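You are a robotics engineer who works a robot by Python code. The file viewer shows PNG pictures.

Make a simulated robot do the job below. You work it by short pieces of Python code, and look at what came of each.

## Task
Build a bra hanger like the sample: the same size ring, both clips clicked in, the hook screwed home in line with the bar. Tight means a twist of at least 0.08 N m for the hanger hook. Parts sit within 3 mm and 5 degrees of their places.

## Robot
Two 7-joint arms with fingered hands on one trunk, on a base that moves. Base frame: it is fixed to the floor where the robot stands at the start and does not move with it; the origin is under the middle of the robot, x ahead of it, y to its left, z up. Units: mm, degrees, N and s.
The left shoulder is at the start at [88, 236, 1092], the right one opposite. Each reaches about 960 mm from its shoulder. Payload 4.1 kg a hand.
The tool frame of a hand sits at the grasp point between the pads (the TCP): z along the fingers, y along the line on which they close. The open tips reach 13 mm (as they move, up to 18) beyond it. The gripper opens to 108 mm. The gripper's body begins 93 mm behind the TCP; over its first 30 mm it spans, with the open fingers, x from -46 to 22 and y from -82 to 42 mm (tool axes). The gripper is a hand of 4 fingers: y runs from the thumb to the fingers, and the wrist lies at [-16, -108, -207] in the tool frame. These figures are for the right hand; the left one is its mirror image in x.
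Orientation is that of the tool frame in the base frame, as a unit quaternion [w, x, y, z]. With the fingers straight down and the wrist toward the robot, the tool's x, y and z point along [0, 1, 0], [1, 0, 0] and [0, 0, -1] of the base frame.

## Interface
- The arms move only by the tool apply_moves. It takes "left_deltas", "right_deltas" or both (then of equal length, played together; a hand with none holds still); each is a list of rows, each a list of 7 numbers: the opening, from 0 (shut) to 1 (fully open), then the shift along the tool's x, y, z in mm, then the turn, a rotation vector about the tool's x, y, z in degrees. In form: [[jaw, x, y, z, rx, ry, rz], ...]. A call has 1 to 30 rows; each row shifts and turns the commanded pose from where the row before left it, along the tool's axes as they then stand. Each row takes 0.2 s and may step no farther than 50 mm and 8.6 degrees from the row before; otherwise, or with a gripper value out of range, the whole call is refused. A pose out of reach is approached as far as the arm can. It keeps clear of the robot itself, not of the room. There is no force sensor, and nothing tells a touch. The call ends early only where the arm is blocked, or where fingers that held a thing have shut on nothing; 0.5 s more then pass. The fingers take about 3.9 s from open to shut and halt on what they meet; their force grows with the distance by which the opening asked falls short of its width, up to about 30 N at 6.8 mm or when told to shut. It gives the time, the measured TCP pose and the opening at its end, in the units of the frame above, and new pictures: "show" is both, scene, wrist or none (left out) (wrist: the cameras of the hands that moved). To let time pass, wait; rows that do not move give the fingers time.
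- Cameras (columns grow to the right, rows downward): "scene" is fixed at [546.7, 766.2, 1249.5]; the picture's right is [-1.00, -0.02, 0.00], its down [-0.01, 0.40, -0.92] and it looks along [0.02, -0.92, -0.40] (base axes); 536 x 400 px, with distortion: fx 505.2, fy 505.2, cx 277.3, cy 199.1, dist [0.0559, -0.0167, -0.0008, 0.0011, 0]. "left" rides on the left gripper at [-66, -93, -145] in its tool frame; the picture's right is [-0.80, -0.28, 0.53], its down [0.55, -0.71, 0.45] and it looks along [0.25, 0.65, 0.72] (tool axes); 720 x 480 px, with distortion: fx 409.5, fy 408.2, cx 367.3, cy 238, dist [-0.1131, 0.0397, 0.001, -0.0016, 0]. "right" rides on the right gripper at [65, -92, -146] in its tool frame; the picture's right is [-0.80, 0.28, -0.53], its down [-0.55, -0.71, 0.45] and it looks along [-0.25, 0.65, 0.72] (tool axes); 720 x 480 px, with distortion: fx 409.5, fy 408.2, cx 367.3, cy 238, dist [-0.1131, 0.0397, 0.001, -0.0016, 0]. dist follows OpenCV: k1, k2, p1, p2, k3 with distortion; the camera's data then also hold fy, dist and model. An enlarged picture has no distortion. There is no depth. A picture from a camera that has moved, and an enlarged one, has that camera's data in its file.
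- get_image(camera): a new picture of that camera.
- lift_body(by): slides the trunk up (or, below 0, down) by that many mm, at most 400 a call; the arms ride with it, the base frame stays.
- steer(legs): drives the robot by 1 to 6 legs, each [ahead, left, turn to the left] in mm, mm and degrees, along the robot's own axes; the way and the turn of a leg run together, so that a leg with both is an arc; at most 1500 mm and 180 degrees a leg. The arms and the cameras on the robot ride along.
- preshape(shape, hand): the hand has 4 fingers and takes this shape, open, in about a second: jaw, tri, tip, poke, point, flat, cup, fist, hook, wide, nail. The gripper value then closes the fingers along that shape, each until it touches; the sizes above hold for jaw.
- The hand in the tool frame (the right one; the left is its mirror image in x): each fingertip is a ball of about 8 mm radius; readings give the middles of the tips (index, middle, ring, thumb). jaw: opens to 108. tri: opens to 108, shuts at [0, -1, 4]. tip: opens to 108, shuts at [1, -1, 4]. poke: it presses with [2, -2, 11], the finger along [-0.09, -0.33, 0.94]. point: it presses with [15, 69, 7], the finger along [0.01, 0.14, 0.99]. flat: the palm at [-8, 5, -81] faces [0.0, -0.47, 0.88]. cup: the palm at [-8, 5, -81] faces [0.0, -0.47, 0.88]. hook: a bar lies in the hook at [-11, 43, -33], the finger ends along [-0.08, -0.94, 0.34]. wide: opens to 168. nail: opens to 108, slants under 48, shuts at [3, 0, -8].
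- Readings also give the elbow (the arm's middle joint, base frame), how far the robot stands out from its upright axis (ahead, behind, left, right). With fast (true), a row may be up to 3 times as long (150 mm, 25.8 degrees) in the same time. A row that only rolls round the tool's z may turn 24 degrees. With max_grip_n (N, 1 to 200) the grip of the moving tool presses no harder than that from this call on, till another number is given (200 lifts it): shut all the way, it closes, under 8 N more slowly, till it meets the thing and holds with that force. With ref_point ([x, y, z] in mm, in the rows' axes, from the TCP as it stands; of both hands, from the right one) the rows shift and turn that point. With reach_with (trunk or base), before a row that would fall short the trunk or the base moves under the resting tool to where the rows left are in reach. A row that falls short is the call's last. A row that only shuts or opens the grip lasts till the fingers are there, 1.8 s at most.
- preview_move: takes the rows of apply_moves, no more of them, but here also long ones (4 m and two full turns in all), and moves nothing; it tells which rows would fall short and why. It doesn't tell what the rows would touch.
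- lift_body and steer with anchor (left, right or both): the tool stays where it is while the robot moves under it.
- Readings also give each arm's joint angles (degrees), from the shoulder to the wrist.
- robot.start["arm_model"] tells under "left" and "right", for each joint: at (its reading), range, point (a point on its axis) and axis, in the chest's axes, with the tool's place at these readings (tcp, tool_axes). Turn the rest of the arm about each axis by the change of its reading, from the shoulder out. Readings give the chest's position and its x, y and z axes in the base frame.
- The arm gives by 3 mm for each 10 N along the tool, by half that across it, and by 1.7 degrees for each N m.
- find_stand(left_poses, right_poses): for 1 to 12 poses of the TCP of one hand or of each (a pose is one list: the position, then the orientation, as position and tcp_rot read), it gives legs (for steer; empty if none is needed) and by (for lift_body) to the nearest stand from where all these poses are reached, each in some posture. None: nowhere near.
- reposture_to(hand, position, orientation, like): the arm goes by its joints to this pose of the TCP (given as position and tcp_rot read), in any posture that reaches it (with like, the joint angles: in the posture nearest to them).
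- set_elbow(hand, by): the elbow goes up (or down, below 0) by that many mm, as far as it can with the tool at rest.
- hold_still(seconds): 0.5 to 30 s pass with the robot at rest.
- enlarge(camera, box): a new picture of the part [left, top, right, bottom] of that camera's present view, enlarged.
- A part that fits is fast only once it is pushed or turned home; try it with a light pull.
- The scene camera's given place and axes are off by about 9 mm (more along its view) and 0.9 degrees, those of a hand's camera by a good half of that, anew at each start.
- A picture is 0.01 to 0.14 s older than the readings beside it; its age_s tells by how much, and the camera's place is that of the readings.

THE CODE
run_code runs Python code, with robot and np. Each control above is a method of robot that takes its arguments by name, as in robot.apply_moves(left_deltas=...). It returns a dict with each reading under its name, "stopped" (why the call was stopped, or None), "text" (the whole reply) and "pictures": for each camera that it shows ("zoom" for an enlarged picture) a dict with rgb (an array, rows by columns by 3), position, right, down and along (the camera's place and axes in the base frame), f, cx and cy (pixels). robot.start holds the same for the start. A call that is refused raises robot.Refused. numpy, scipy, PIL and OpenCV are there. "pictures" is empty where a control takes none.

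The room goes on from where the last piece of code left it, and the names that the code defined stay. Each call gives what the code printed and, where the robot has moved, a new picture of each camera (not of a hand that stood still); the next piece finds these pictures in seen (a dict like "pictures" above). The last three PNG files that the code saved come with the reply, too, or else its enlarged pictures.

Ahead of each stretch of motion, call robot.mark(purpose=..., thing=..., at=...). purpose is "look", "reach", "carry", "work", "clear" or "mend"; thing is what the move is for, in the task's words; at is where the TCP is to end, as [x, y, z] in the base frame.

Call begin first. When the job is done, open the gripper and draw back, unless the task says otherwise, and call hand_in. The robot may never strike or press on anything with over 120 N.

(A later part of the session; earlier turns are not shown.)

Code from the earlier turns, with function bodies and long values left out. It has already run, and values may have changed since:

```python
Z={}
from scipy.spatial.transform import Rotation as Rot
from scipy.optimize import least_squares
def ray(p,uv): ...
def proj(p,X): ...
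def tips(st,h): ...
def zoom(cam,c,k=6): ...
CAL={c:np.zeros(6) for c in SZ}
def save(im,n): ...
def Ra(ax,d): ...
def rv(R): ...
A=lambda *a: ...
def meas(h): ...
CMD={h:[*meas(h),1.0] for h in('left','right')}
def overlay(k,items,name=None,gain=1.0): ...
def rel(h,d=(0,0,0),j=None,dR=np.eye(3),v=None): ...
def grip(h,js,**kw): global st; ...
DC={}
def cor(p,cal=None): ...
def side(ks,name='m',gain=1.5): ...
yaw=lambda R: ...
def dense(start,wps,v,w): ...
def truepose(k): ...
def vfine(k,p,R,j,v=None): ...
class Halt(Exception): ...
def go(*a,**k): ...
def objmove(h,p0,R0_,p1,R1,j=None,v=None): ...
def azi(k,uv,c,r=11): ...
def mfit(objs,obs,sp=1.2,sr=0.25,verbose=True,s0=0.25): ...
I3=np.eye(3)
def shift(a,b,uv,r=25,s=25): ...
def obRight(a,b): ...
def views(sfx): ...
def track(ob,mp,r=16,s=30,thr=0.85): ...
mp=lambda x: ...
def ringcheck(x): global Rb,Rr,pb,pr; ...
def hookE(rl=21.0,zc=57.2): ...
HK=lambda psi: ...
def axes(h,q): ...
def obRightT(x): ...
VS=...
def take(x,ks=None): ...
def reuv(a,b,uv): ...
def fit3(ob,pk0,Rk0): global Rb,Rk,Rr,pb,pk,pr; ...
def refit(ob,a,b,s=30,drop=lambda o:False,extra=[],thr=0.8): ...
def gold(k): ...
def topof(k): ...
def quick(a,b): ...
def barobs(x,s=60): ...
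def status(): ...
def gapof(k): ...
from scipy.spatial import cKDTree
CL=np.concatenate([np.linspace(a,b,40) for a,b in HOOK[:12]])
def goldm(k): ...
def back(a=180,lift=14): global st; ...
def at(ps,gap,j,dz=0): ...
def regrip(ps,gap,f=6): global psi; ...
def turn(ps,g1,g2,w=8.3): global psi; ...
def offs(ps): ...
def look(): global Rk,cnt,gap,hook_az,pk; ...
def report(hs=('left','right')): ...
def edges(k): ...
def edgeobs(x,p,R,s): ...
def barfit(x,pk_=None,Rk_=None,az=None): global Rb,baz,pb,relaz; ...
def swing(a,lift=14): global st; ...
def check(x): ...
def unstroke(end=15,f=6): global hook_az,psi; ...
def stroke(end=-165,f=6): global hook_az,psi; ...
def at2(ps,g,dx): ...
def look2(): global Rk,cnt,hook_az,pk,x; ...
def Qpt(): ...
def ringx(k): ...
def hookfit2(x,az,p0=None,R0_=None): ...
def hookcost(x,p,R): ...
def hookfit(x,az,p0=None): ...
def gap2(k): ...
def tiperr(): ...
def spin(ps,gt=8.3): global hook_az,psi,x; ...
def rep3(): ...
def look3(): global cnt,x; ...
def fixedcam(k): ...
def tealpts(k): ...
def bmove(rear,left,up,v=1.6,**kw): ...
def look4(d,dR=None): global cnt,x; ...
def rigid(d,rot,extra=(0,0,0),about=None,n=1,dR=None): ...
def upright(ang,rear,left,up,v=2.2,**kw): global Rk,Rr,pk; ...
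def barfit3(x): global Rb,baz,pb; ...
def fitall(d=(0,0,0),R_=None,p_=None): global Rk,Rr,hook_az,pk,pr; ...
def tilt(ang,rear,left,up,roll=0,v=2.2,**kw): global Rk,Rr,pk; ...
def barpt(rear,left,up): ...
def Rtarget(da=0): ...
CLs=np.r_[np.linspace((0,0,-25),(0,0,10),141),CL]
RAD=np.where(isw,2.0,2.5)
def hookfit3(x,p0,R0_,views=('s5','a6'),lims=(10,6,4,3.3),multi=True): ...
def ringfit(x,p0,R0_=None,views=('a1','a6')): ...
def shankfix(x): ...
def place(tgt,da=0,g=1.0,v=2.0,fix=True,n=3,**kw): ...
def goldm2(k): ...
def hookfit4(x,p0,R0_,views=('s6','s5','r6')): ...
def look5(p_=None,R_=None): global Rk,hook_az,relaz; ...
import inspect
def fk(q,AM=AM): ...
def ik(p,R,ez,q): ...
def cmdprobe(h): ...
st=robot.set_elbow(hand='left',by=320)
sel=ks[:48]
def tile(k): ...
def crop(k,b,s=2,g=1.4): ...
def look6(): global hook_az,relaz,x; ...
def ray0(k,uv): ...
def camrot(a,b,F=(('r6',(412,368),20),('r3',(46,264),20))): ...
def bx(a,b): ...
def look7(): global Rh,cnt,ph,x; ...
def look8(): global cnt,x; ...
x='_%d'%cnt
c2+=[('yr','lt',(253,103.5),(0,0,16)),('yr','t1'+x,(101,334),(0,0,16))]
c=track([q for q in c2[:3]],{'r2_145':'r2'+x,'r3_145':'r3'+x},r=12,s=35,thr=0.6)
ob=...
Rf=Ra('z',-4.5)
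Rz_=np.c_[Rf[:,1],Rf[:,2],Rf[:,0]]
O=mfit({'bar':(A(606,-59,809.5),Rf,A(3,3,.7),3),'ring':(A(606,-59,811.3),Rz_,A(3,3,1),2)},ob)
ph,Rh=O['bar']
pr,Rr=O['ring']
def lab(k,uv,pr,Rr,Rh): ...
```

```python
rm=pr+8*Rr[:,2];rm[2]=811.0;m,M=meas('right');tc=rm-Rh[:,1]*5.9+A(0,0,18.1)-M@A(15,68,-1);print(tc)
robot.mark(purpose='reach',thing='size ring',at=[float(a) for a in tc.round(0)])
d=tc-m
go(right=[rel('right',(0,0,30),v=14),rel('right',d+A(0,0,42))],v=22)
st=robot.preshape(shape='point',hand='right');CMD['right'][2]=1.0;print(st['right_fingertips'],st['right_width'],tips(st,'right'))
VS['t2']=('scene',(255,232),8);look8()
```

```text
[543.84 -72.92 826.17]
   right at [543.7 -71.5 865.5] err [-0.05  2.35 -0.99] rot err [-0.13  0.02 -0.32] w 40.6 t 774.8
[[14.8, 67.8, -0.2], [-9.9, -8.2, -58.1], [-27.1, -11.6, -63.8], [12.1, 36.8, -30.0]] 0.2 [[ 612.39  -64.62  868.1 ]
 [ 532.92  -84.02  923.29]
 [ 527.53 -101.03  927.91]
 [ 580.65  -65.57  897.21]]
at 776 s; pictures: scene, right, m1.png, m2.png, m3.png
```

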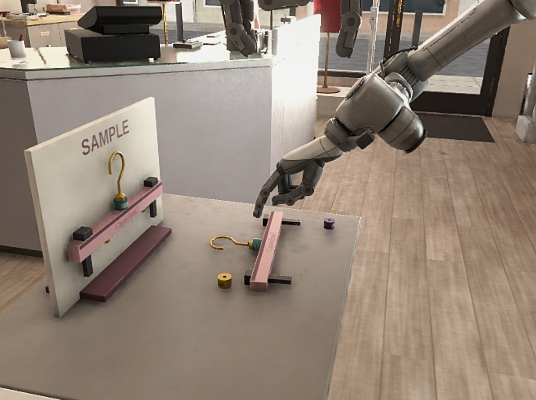

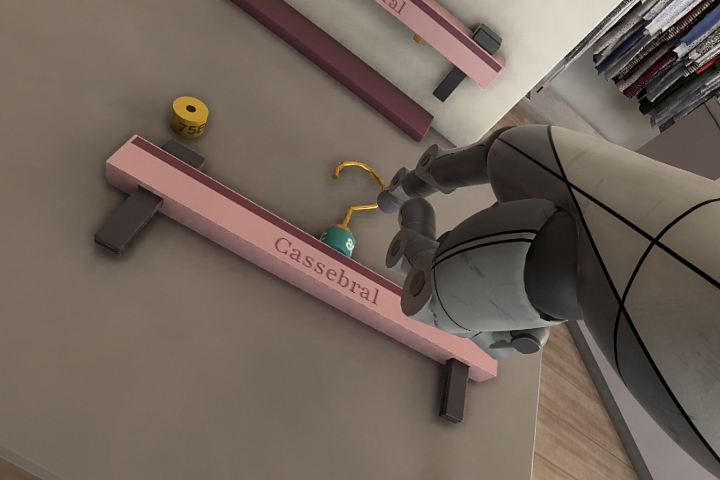

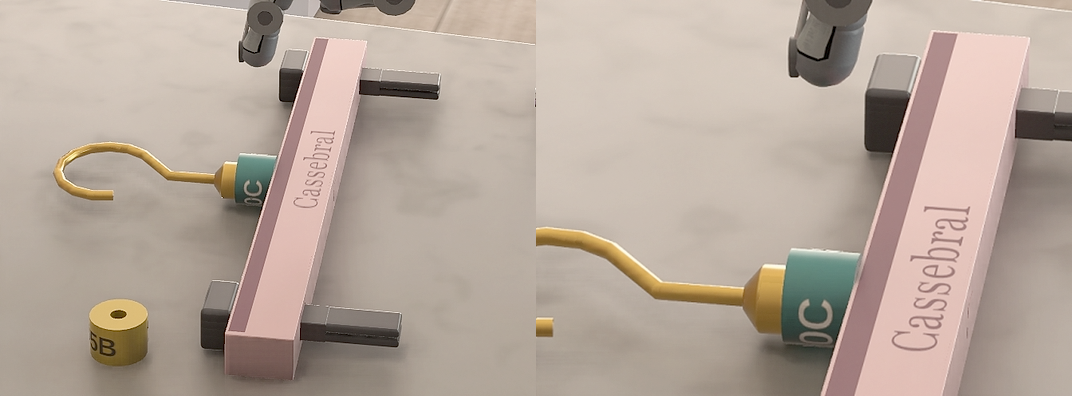

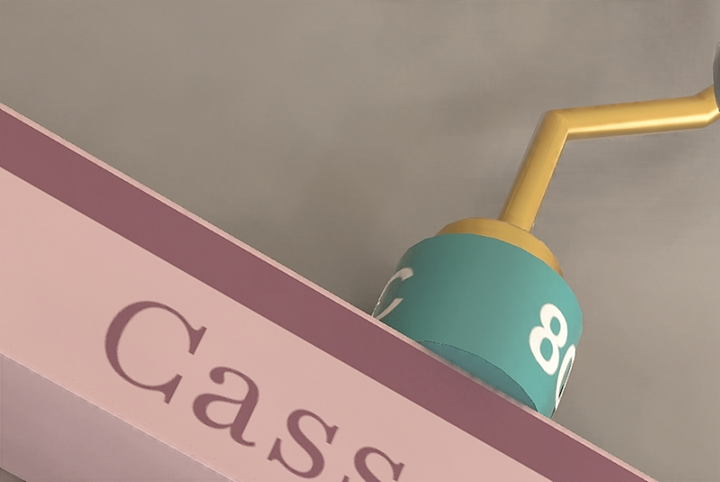

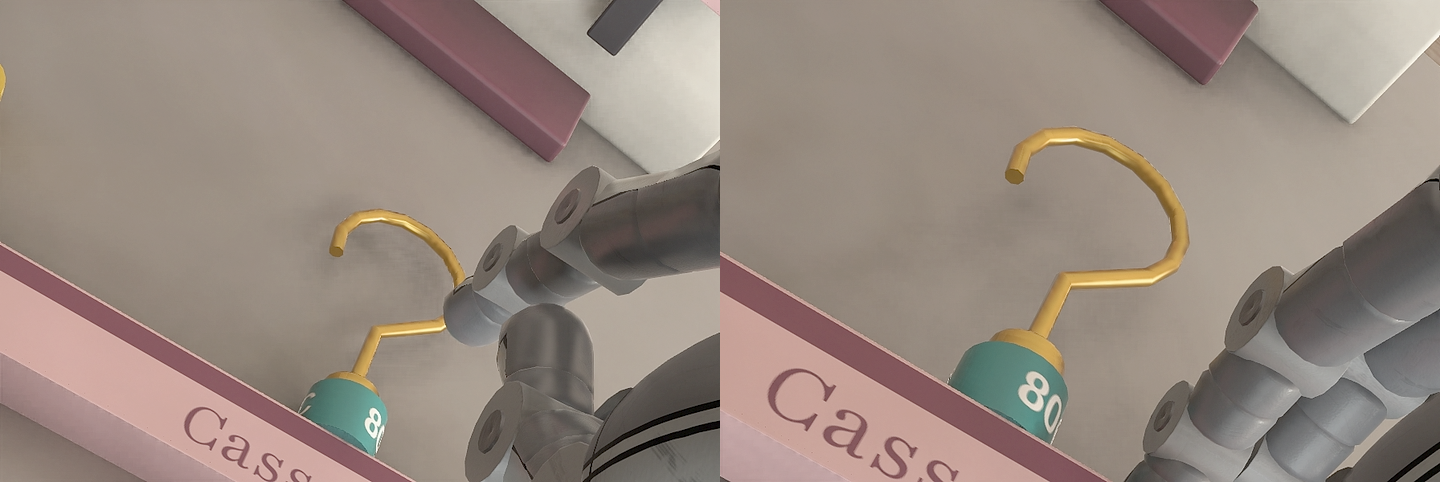

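```python
def tri2(obs):
    A_=np.zeros((3,3));b=np.zeros(3)
    for k,uv in obs:
        a,d=ray(cor(Z[k]),uv);d=d/np.linalg.norm(d);Pm=np.eye(3)-np.outer(d,d);A_+=Pm;b+=Pm@a
    return np.linalg.solve(A_,b)
f_=tri2([('t2'+x,(292,53)),('r6'+x,(479,312))]);r_=tri2([('t2'+x,(283,299)),('r7'+x,(478,338))]);print('finger',f_,'ring',r_,rm)
tg=rm-Rh[:,1]*5.9+A(0,0,18.1);d=tg-tips(st,'right')[0];print(d,r_-Rh[:,1]*5.9+A(0,0,18.1)-f_)
go(right=[rel('right',d+A(0,0,7),v=14),rel('right',d+A(0,0,0.3),v=2.5)]);print(st['right_fingertips'],tips(st,'right')[0])
VS['r7']=('right',(375,210),6);VS['t2']=('scene',(253,242),10);look8()
```

```text
finger [613.46 -65.42 869.91] ring [615.4  -60.02 810.81] [613.44 -59.72 811.  ]
[  0.64  -0.99 -39.02] [  1.54  -0.48 -41.02]
   right at [544.4 -72.8 826.9] err [ 0.01  2.03 -0.87] rot err [-0.13  0.02 -0.32] w 103.7 t 778.0
[[15.0, 66.3, 0.0], [-10.9, -7.9, -61.9], [-26.7, -9.7, -67.7], [11.2, 35.3, -28.5]] [611.93 -65.25 828.79]
at 778 s; pictures: scene, right, m1.png, m2.png, m3.png
```

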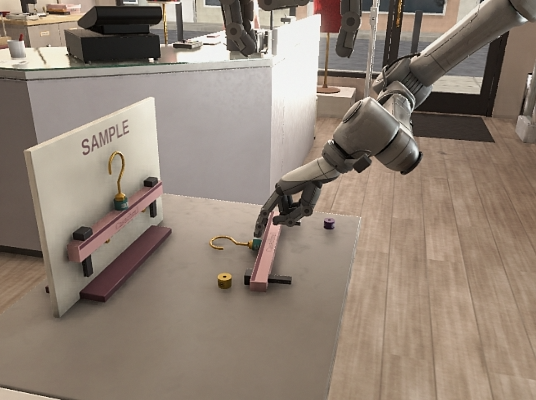

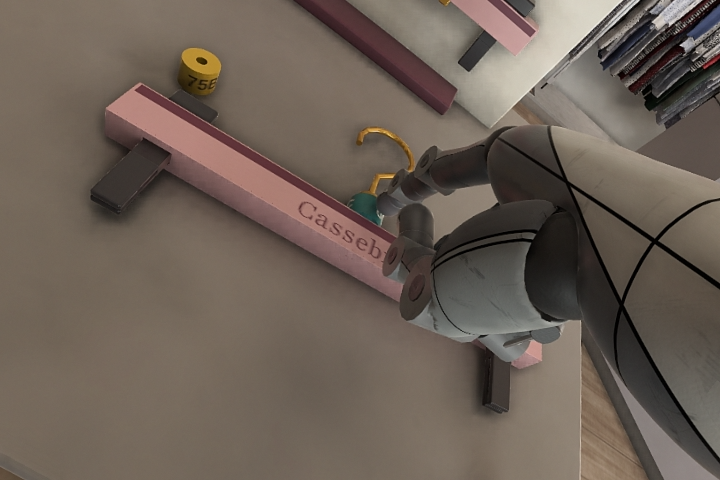

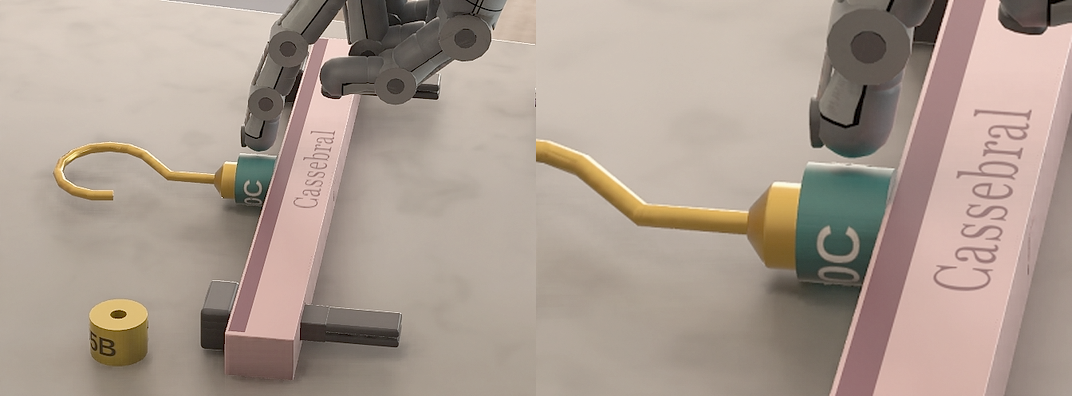

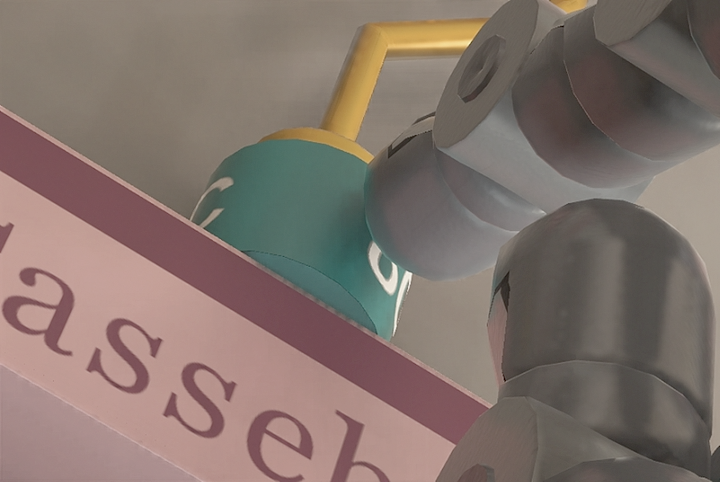

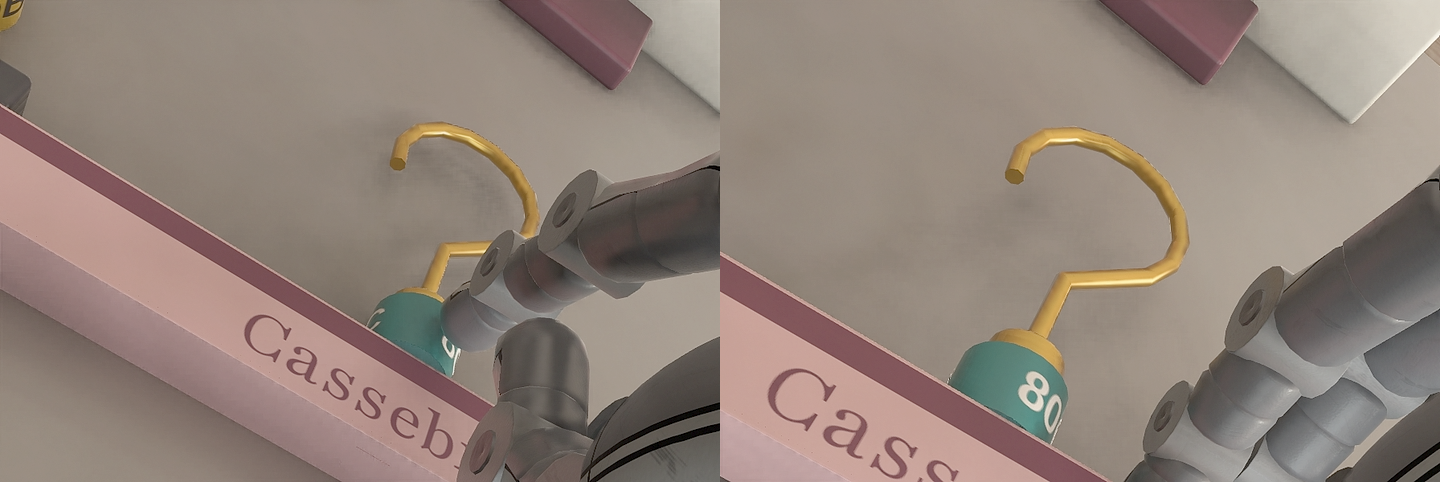

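```python
robot.mark(purpose='work',thing='size ring',at=[547,-49,824])
L=Rh[:,1]*A(1,1,0);d0=A(1.2,0,-2.7)
go(right=[rel('right',d0,v=1.4),rel('right',d0+L*6+A(0,0,0.7)),rel('right',d0+L*14+A(0,0,0.9))],v=2.5);look8();print(st['right_fingertips'][0])
```

```text
right at [547.5 -60.3 827.4] err [0.96 0.57 1.43] rot err [-0.13  0.02 -0.32] w 103.7 t 780.2
[15.0, 66.3, 0.0]
at 780 s; pictures: scene, right, m1.png, m2.png, m3.png
```

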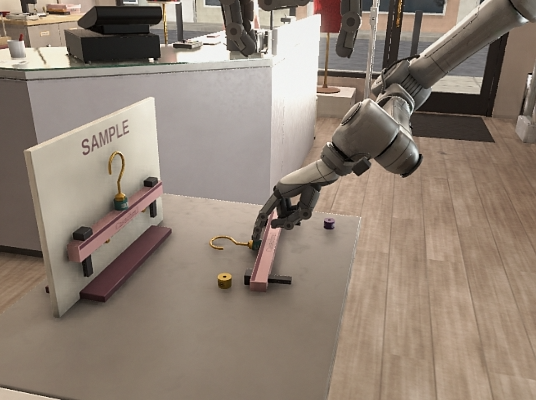

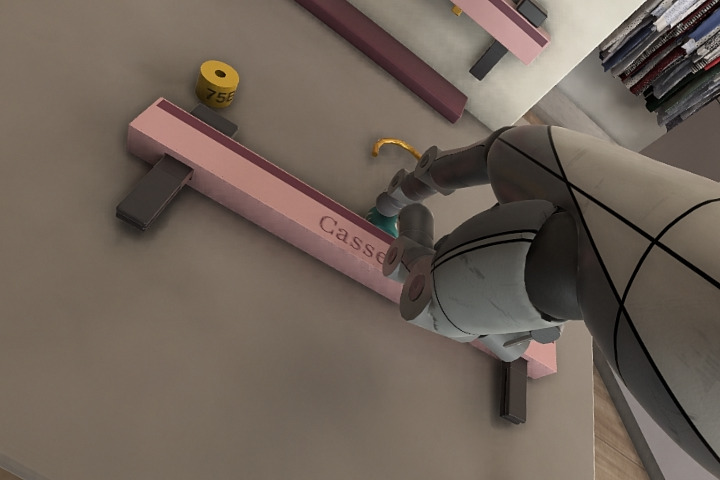

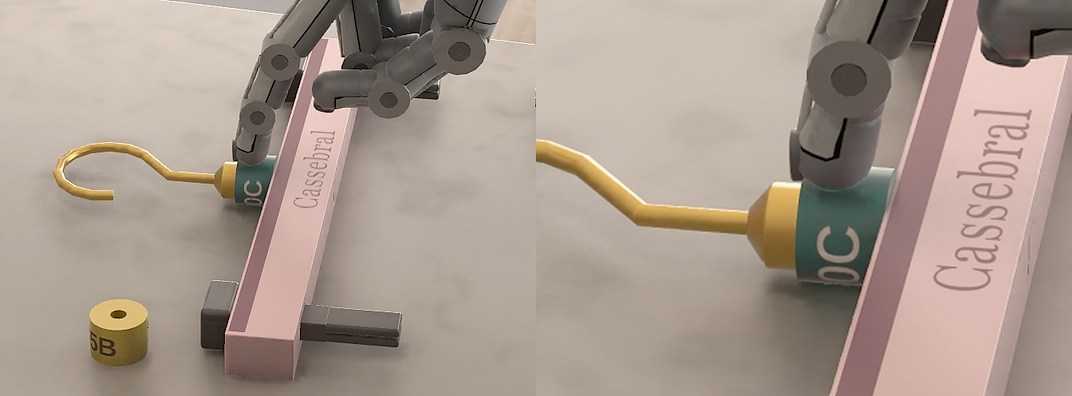

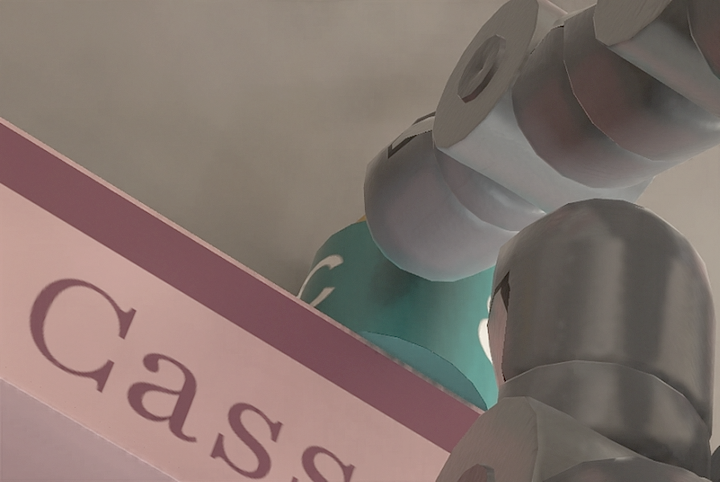

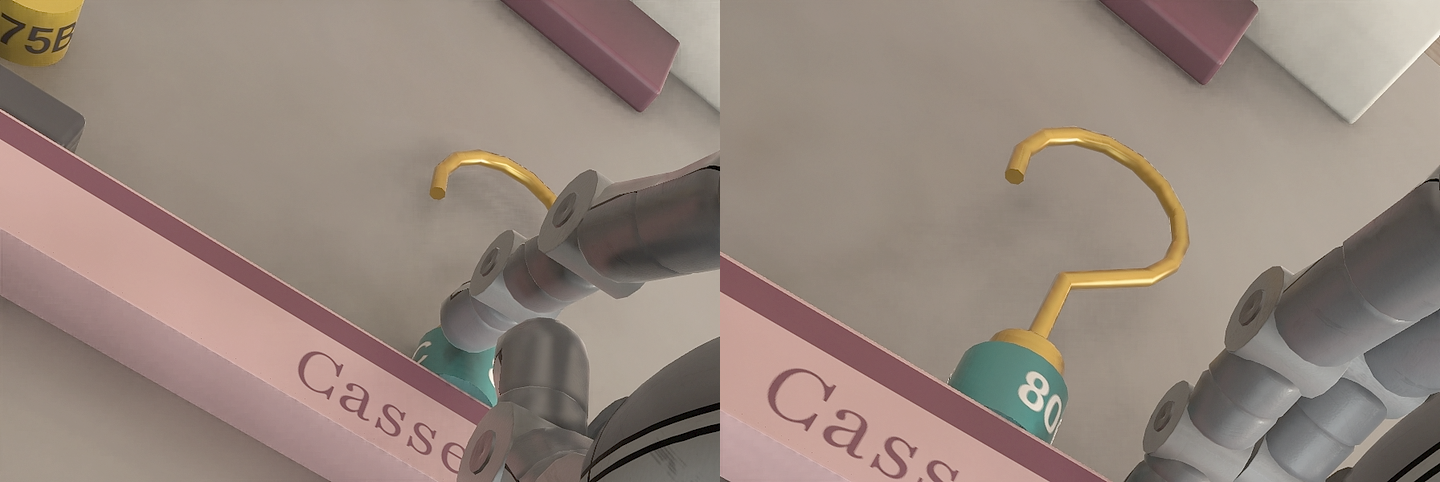

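```python
for k,a,b,c_,e in(('_149',(320,113),(442,203),(313,223),(303,252)),(x,(302,148),(442,203),(313,223),(415,328))):
    f_=tri2([('t2'+k,a),('r7'+k,b)]);r_=tri2([('t2'+k,c_),('r7'+k,e)]);print(k,f_,r_,f_-r_,np.linalg.norm((f_-r_)[1:]))
```

```text
_149 [612.93 -66.61 829.94] [614.52 -60.17 811.98] [-1.59 -6.44 17.96] 19.083766988733704
_150 [615.49 -52.8  830.39] [614.78 -59.35 813.01] [ 0.72  6.54 17.37] 18.56435712849863
at 780 s; pictures: none, as the robot has not moved
```

```python
robot.mark(purpose='mend',thing='size ring',at=[546,-73,824])
go(right=[rel('right',-L*4+A(0,0,2.5)),rel('right',-L*14+A(0,0,2.0)),rel('right',-L*14+A(0,0,-3.6),v=2)],v=4)
robot.mark(purpose='work',thing='size ring',at=[547,-49,824])
go(right=[rel('right',L*5+A(0,0,0.3)),rel('right',L*11+A(0,0,0.3))],v=2.5);look8();print(st['right_fingertips'][0])
```

```text
right at [546.1 -74.1 823.2] err [0.51 0.73 0.83] rot err [ 0.02 -0.15 -0.25] w 0.1 t 782.1
   right at [545.9 -62.5 825.5] err [-0.44  1.36  2.83] rot err [ 0.01 -0.47 -0.26] w 0.1 t 783.8
[15.8, 68.2, -0.4]
at 784 s; pictures: scene, right, m1.png, m2.png, m3.png
```

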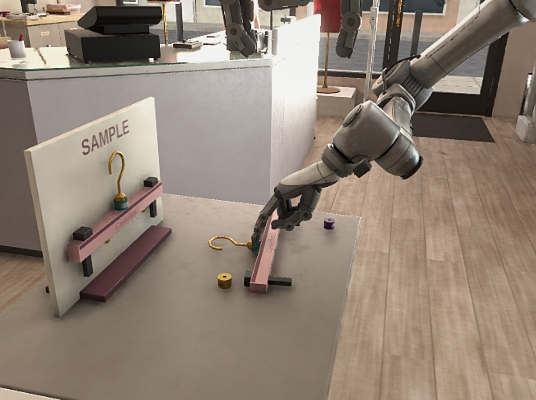

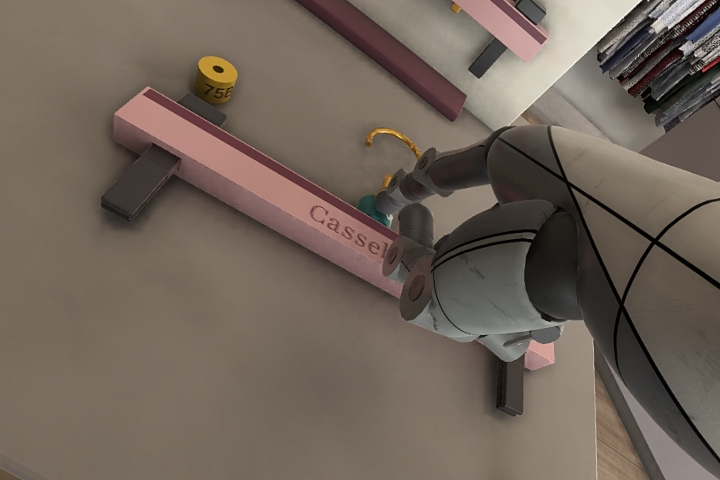

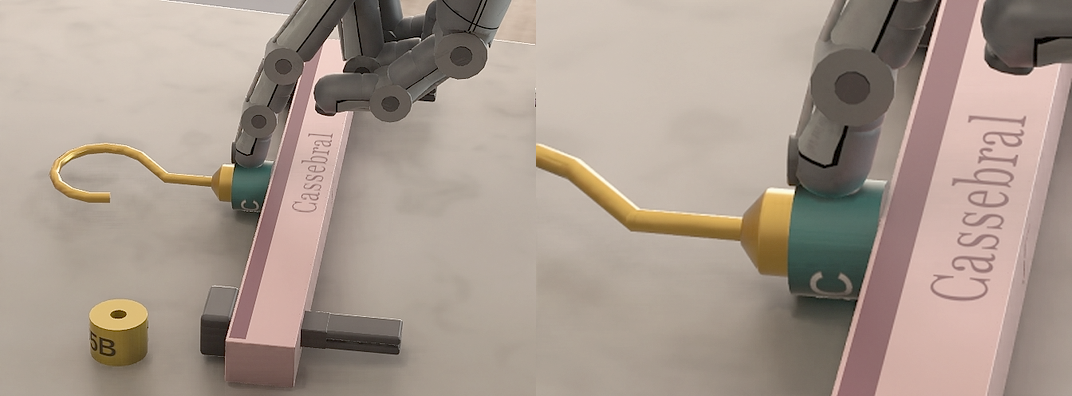

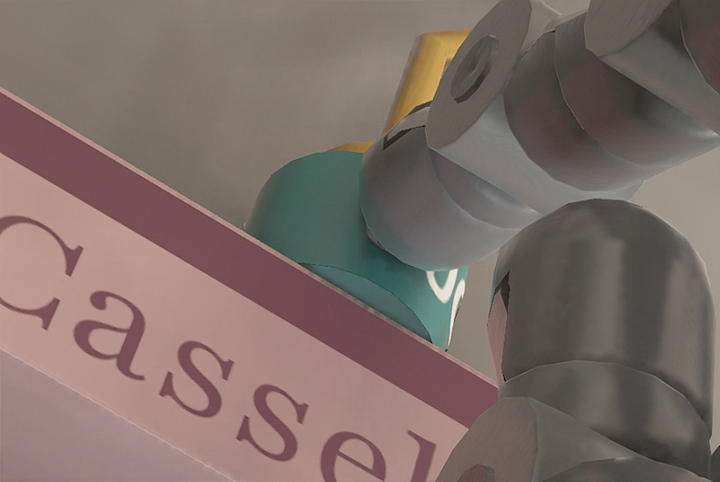

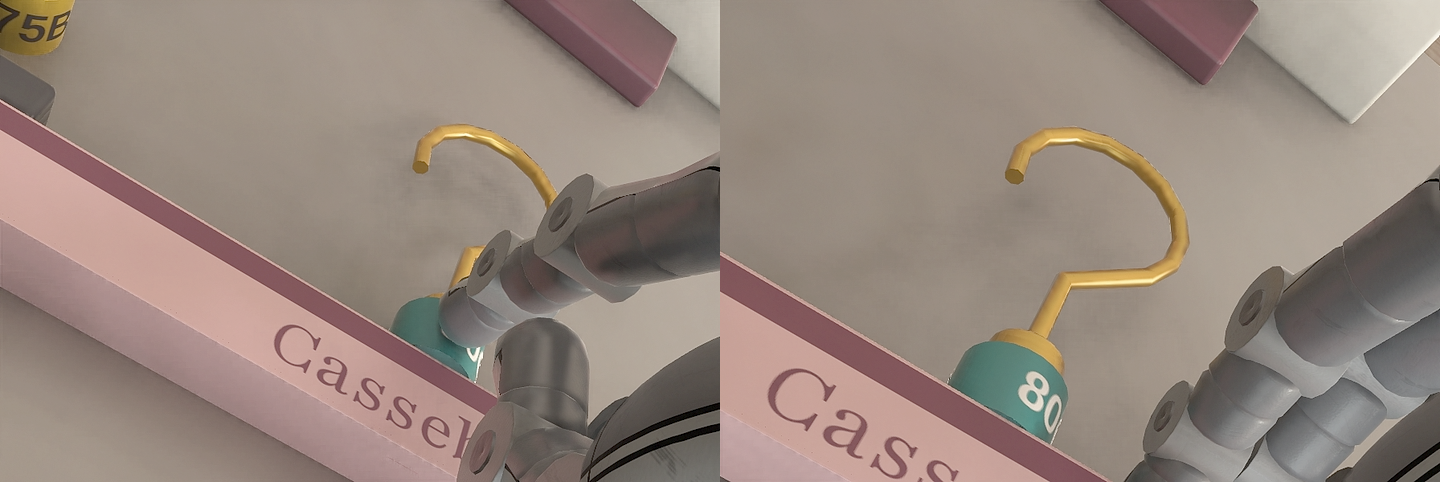

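```python
go(right=[rel('right',L*10.5+A(0,0,-0.3))],v=2.5);look8();print(st['right_fingertips'][0])
```

```text
right at [547.8 -53.8 823.3] err [ 0.74 -0.42  0.93] rot err [ 0.02 -0.31 -0.41] w 103.4 t 785.5
[14.6, 68.0, -0.4]
at 786 s; pictures: scene, right, m1.png, m2.png, m3.png
```

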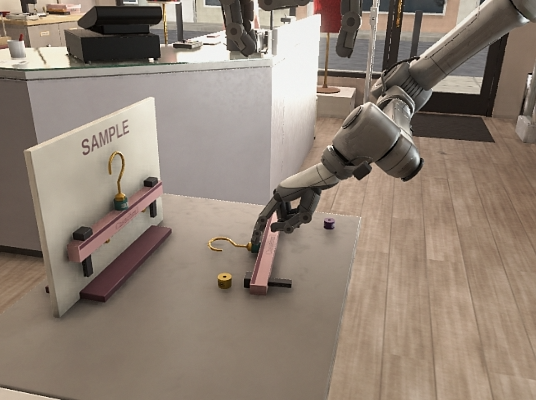

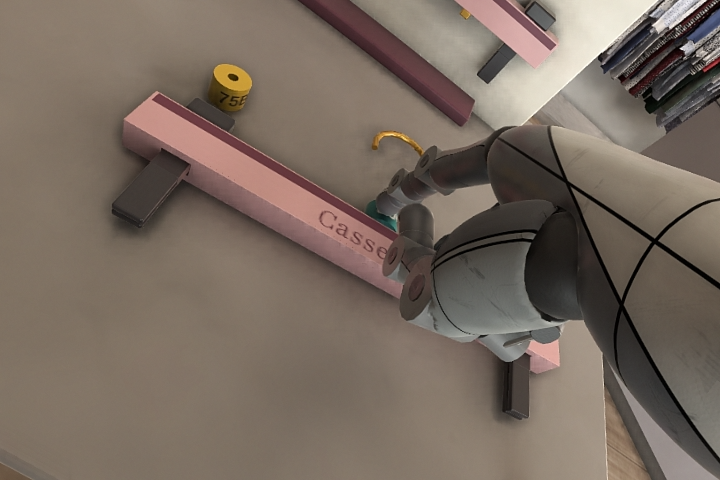

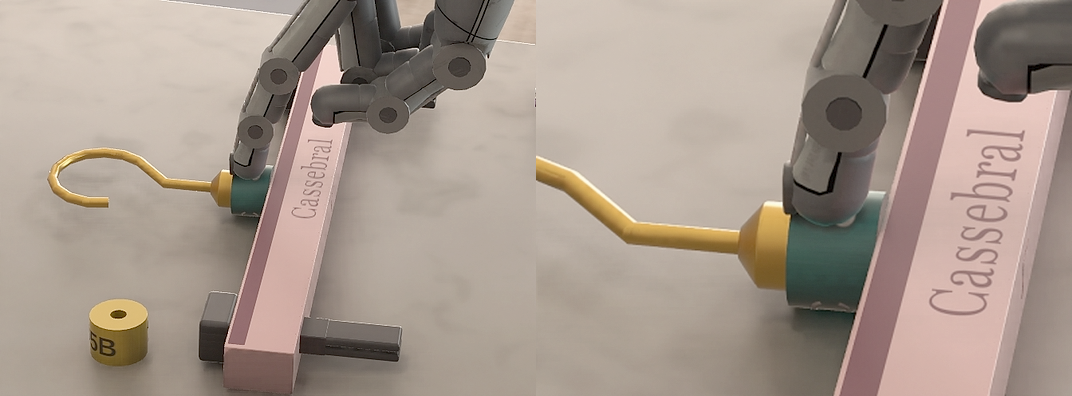

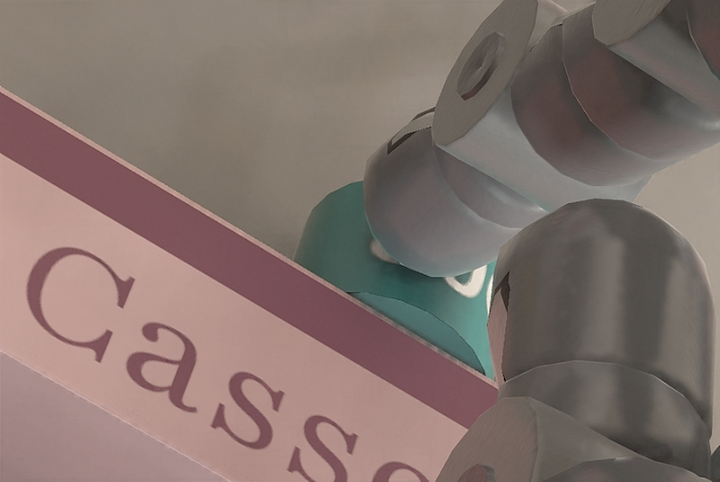

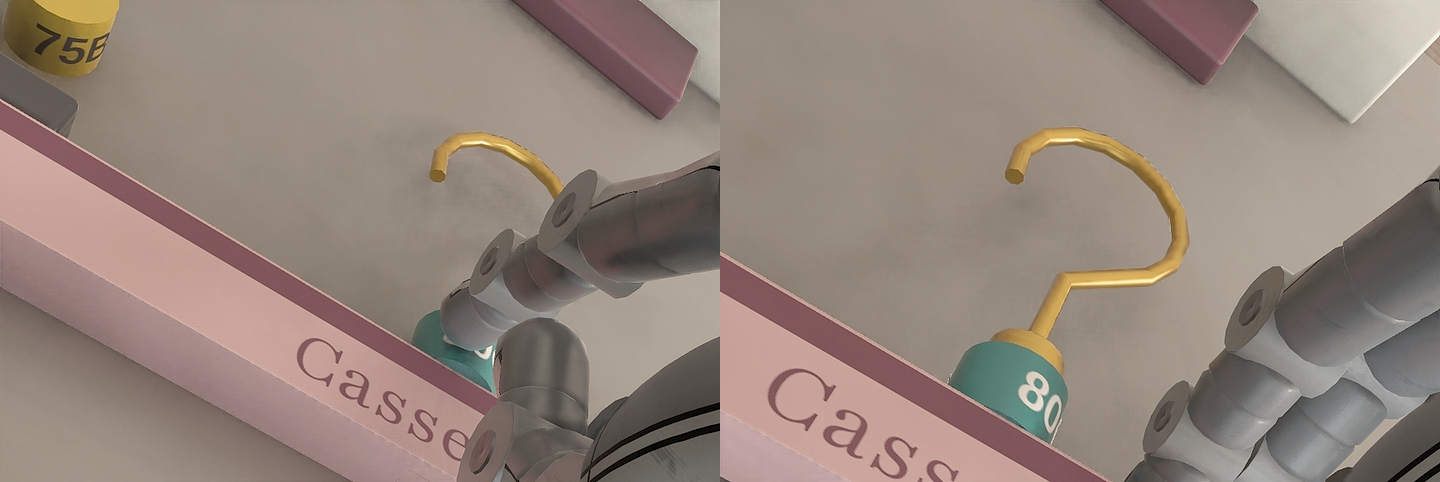

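```python
ob=[('ring','t2'+x,(342,192),'cyl',11),('ring','t2'+x,(285,309),'cyl',11),('ring','r7'+x,(303,228),'cyl',11),('ring','t2'+x,(250,270),'rim',16,11),('ring','r7'+x,(340,187),'rim',16,11),('ring','r7'+x,(400,300),'rim',0,11),('ring','r7'+x,(463,334),'rim',0,11),('ring','r7'+x,(355,291),'rim',0,11)]
pr,Rr=mfit({'ring':(A(607,-48,811),Rz_,A(3,3,1),2)},ob)['ring']
print('0 bottom',lab('r7'+x,(471,295),pr,Rr,Rh),'8 left',lab('r7'+x,(371,247),pr,Rr,Rh),'rear C end',lab('t2'+x,(295,302),pr,Rr,Rh))
save(crop('r7'+x,(280,160,520,390),3),'m1')
```

```text
ring p [606.55 -49.26 810.68] rot [70.9  66.5  66.62] z axis [ 1.   -0.06  0.  ] sd [0.73 1.28 0.74 2.   1.2  1.1 ]
right [-0.24 -0.48  0.03  0.08 -0.03  0.01]
scene [ 0.05 -0.07  0.01  0.    0.   -0.  ]
res [-0.04 -0.02  0.03  0.01 -0.   -0.11  0.1   0.  ]
0 bottom (np.float64(14.71630149158961), np.float64(5.031484392124079)) 8 left (np.float64(-40.5341706576132), np.float64(5.894560667179139)) rear C end (np.float64(-120.93987404501647), np.float64(7.960493486909192))
at 786 s; pictures: m1.png
```

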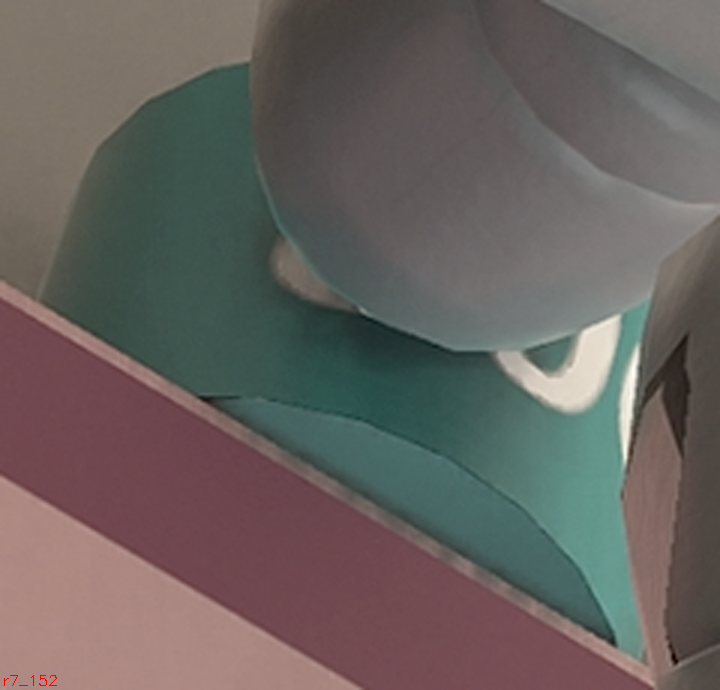

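```python
go(right=[rel('right',L*4.0+A(0,0,-0.7))],v=1.6)
robot.mark(purpose='clear',thing='bra hanger',at=[540,-45,880])
go(right=[rel('right',L*1.5+A(0,0,8),v=4),rel('right',L*3+A(-8,0,58))],v=20)
VS['r7']=('right',(365,270),6);look8()
```

```text
right at [548.1 -48.7 822.5] err [0.77 0.69 0.83] rot err [-0.07 -0.39 -0.26] w 103.4 t 786.6
   right at [540.2 -45.  881. ] err [0.66 1.4  1.33] rot err [-0.13  0.02 -0.24] w 0.0 t 788.4
at 788 s; pictures: scene, right, m1.png, m2.png, m3.png
```

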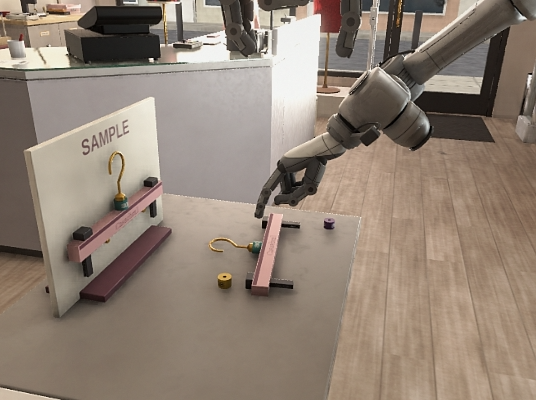

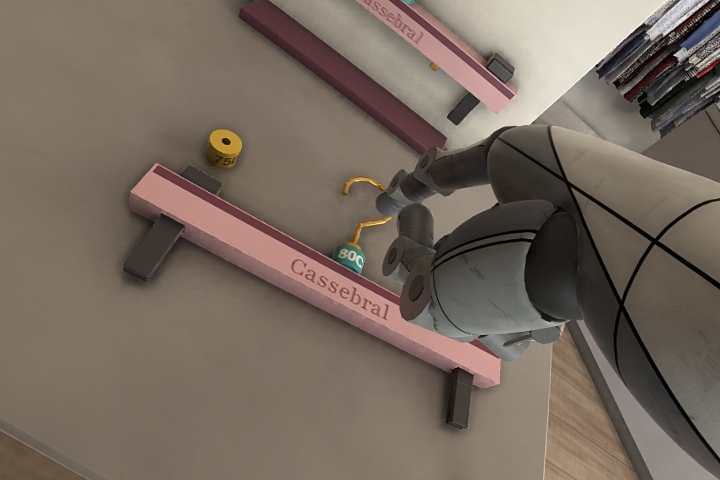

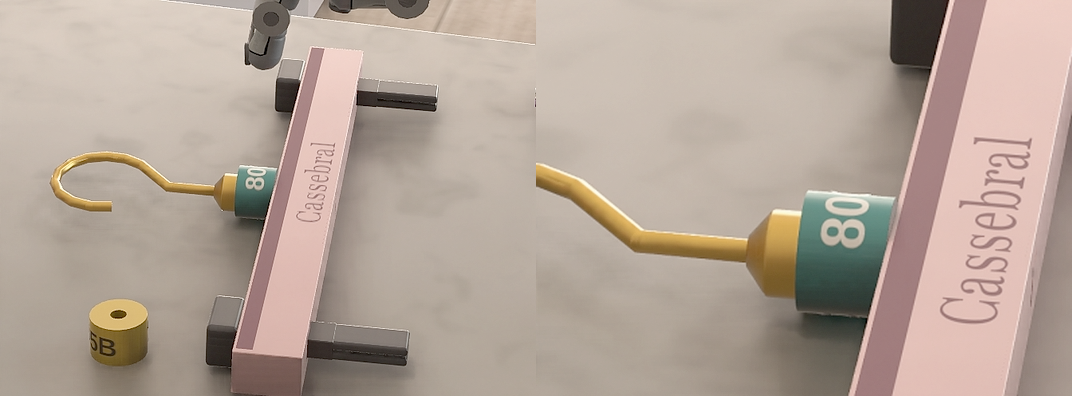

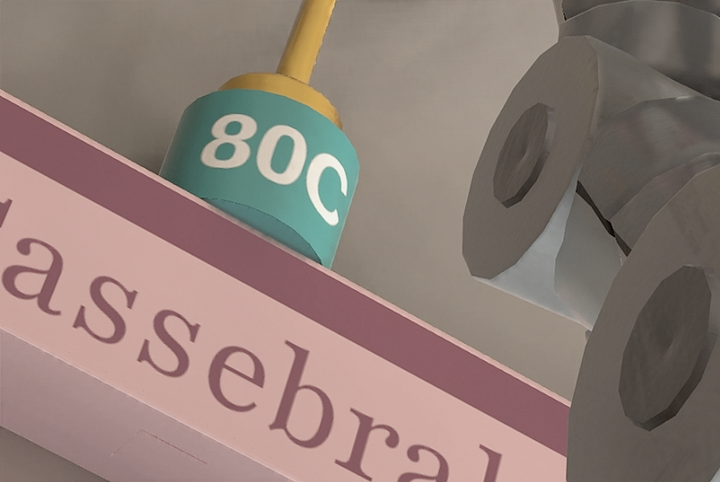

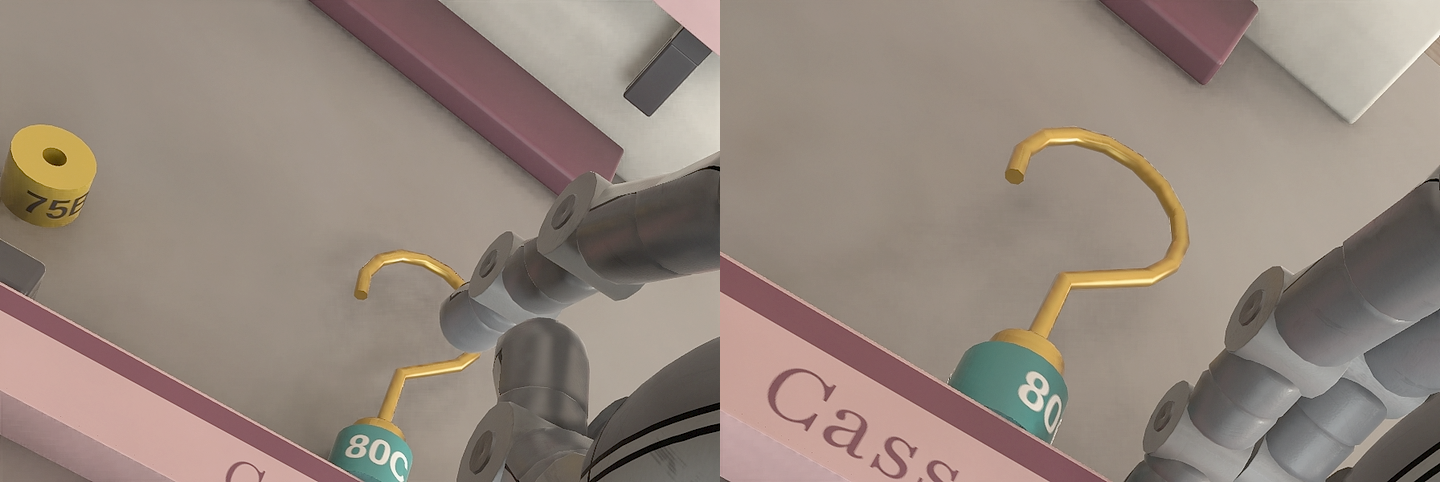

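```python
ob=[('ring','t2'+x,(310,193),'cyl',11),('ring','t2'+x,(295,314),'cyl',11),('ring','r7'+x,(170,148),'cyl',11),('ring','r7'+x,(346,222),'cyl',11),('ring','t2'+x,(260,272),'rim',16,11),('ring','r7'+x,(250,88),'rim',16,11),('ring','r7'+x,(320,113),'rim',16,11),('ring','r7'+x,(245,203),'rim',0,11),('ring','r7'+x,(300,235),'rim',0,11)]
Rf=Ra('z',-1);pr,Rr=mfit({'ring':(A(605,-47,811),np.c_[Rf[:,1],Rf[:,2],Rf[:,0]],A(3,3,1),2)},ob)['ring']
print('label ends',lab('r7'+x,(201,154),pr,Rr,Rf),lab('r7'+x,(338,220),pr,Rr,Rf),'0',lab('r7'+x,(282,155),pr,Rr,Rf),lab('t2'+x,(309,205),pr,Rr,Rf))
Z['c1']=zoom('scene',(267,284),8);Z['c2']=zoom('scene',(279,224),8);Z['c3']=zoom('scene',(152,195),8);Z['c4']=zoom('scene',(232,245),9)
side(['c1','c2'],'m1');side(['c3','c4'],'m2')
Z['c5']=zoom('right',(175,220),3.6);Z['c6']=zoom('right',(462,390),4.5);side(['c5','c6'],'m3')
```

```text
ring p [604.68 -46.82 810.89] rot [70.11 66.57 67.45] z axis [ 1.   -0.05  0.01] sd [0.73 1.32 0.76 2.   1.17 1.41]
right [ 0.31 -0.35 -0.05  0.08  0.05 -0.02]
scene [ 0.04  0.04  0.   -0.    0.   -0.  ]
res [ 0.03  0.03 -0.1  -0.    0.01  0.1  -0.08  0.1  -0.15]
label ends (np.float64(-55.44154687156164), np.float64(6.573495560569343)) (np.float64(47.34568646474057), np.float64(6.065032783942145)) 0 (np.float64(-7.322564634744339), np.float64(7.920632826914118)) (np.float64(-6.454218674622017), np.float64(8.433750919374019))
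at 788 s; pictures: m1.png, m2.png, m3.png
```

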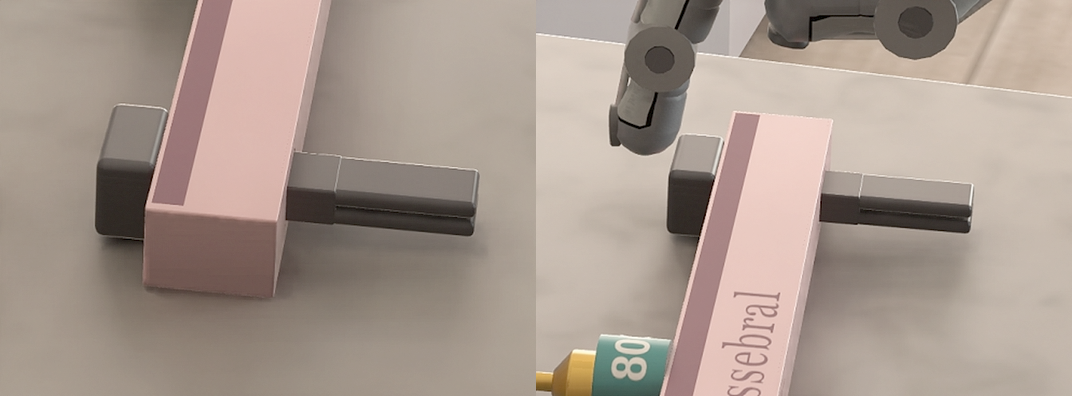

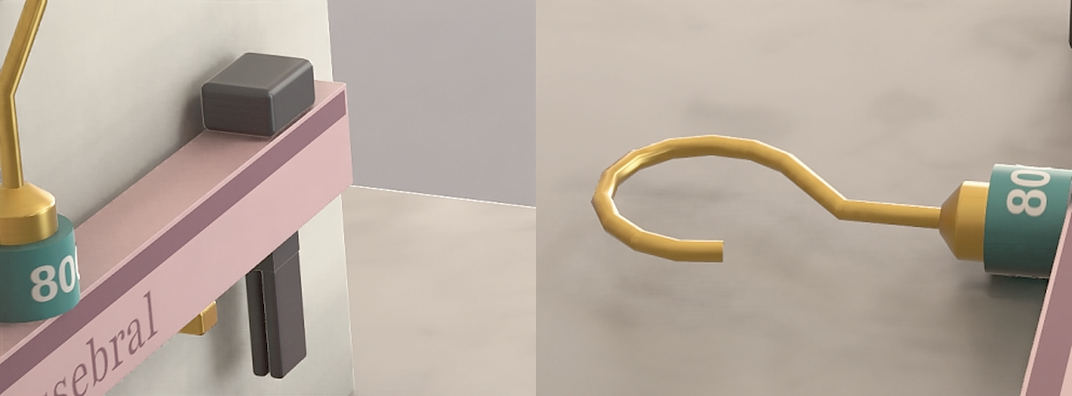

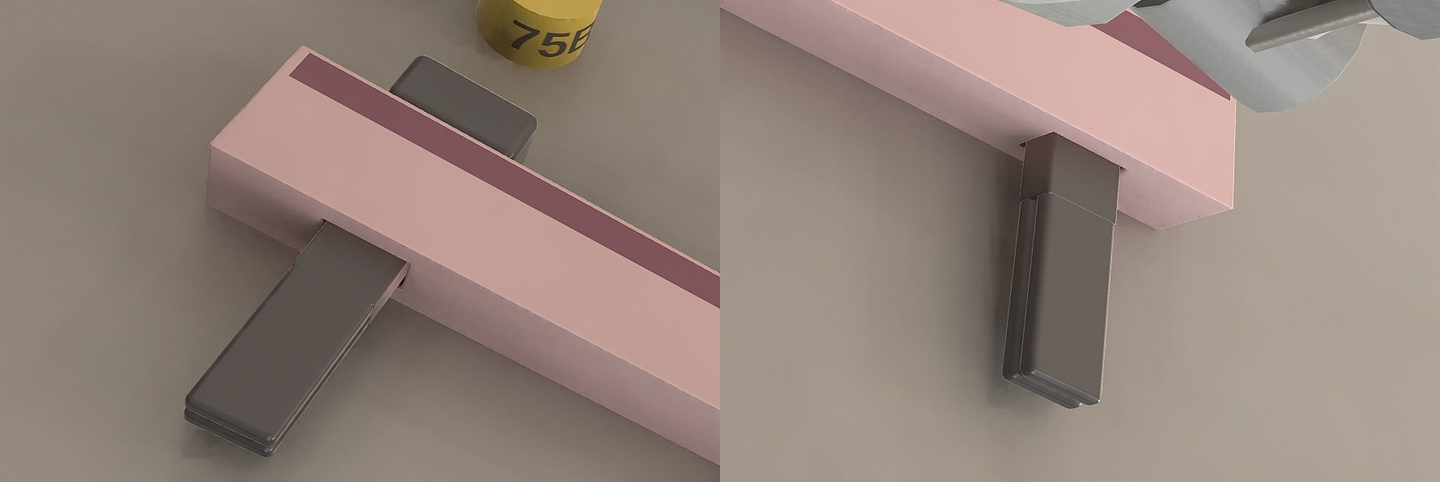

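```python
robot.mark(purpose='clear',thing='bra hanger',at=[520,-110,990])
go(right=[rel('right',(-20,-65,110))],v=30)
Z['f1']=zoom('scene',(232,245),9);q=robot.get_image(camera='right')['pictures']['right'];q['cam']='right';uv=proj(cor(q),A(660,-48,809));print(uv)
Z['f2']=zoom('right',uv,6);Z['f3']=zoom('scene',(215,230),1.7);side(['f1'],'m1');side(['f2'],'m2');side(['f3'],'m3')
px={}
for k in('f1','f2'):
    im=Z[k]['rgb'].astype(float);m=((im[...,0]-im[...,2])/(im.sum(2)+1)>0.17)&(im[...,1]>im[...,2]*1.3);px[k]=np.argwhere(m)[::3,::-1].astype(float)
Rz_=np.c_[Rf[:,1],Rf[:,2],Rf[:,0]];p0=A(621.5,-47.5,809.5);Q={k:cor(Z[k]) for k in px}
def mk(v):return p0+v[:3],Rz_@Rot.from_rotvec(np.radians(v[3:6])).as_matrix()
def r(v):
    p,R=mk(v);o=[]
    for k,q in Q.items():
        sc=((p-q['position'])@q['along'])/q['f'];d,i=cKDTree(proj(q,p+CL@R.T)+(v[6:8]/sc if k=='f2' else 0)).query(sel[k]);o.append(d*sc)
    return np.r_[np.concatenate(o),v[6:8]*0.5,v[2]*2]
sel=px;v=np.zeros(8)
for it in range(3):
    p,R=mk(v);sel={}
    for k,q in Q.items():
        sc=((p-q['position'])@q['along'])/q['f'];d,i=cKDTree(proj(q,p+CLs@R.T)+(v[6:8]/sc if k=='f2' else 0)).query(px[k]);sel[k]=px[k][(CLs[i,2]>18)&(d*sc<(7,4,3.3)[it])]
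    v=least_squares(r,v,jac=lambda v:np.array([(r(v+e)-r(v-e))/0.2 for e in np.eye(8)*0.1]).T,max_nfev=30).x;print(v)
```

```text
right at [ 520.5 -111.6  989.5] err [ 0.96 -0.2  -0.17] rot err [-0.05 -0.07 -0.25] w 0.0 t 790.0
[247.24 230.15]
[ 0.38  1.78  2.01 -1.28 -1.78 -2.45  1.88  2.12]
[ 0.38  1.78  2.03 -1.26 -1.78 -2.44  1.88  2.12]
[ 0.38  1.78  2.03 -1.26 -1.78 -2.44  1.88  2.12]
at 790 s; pictures: scene, right, m1.png, m2.png, m3.png
```

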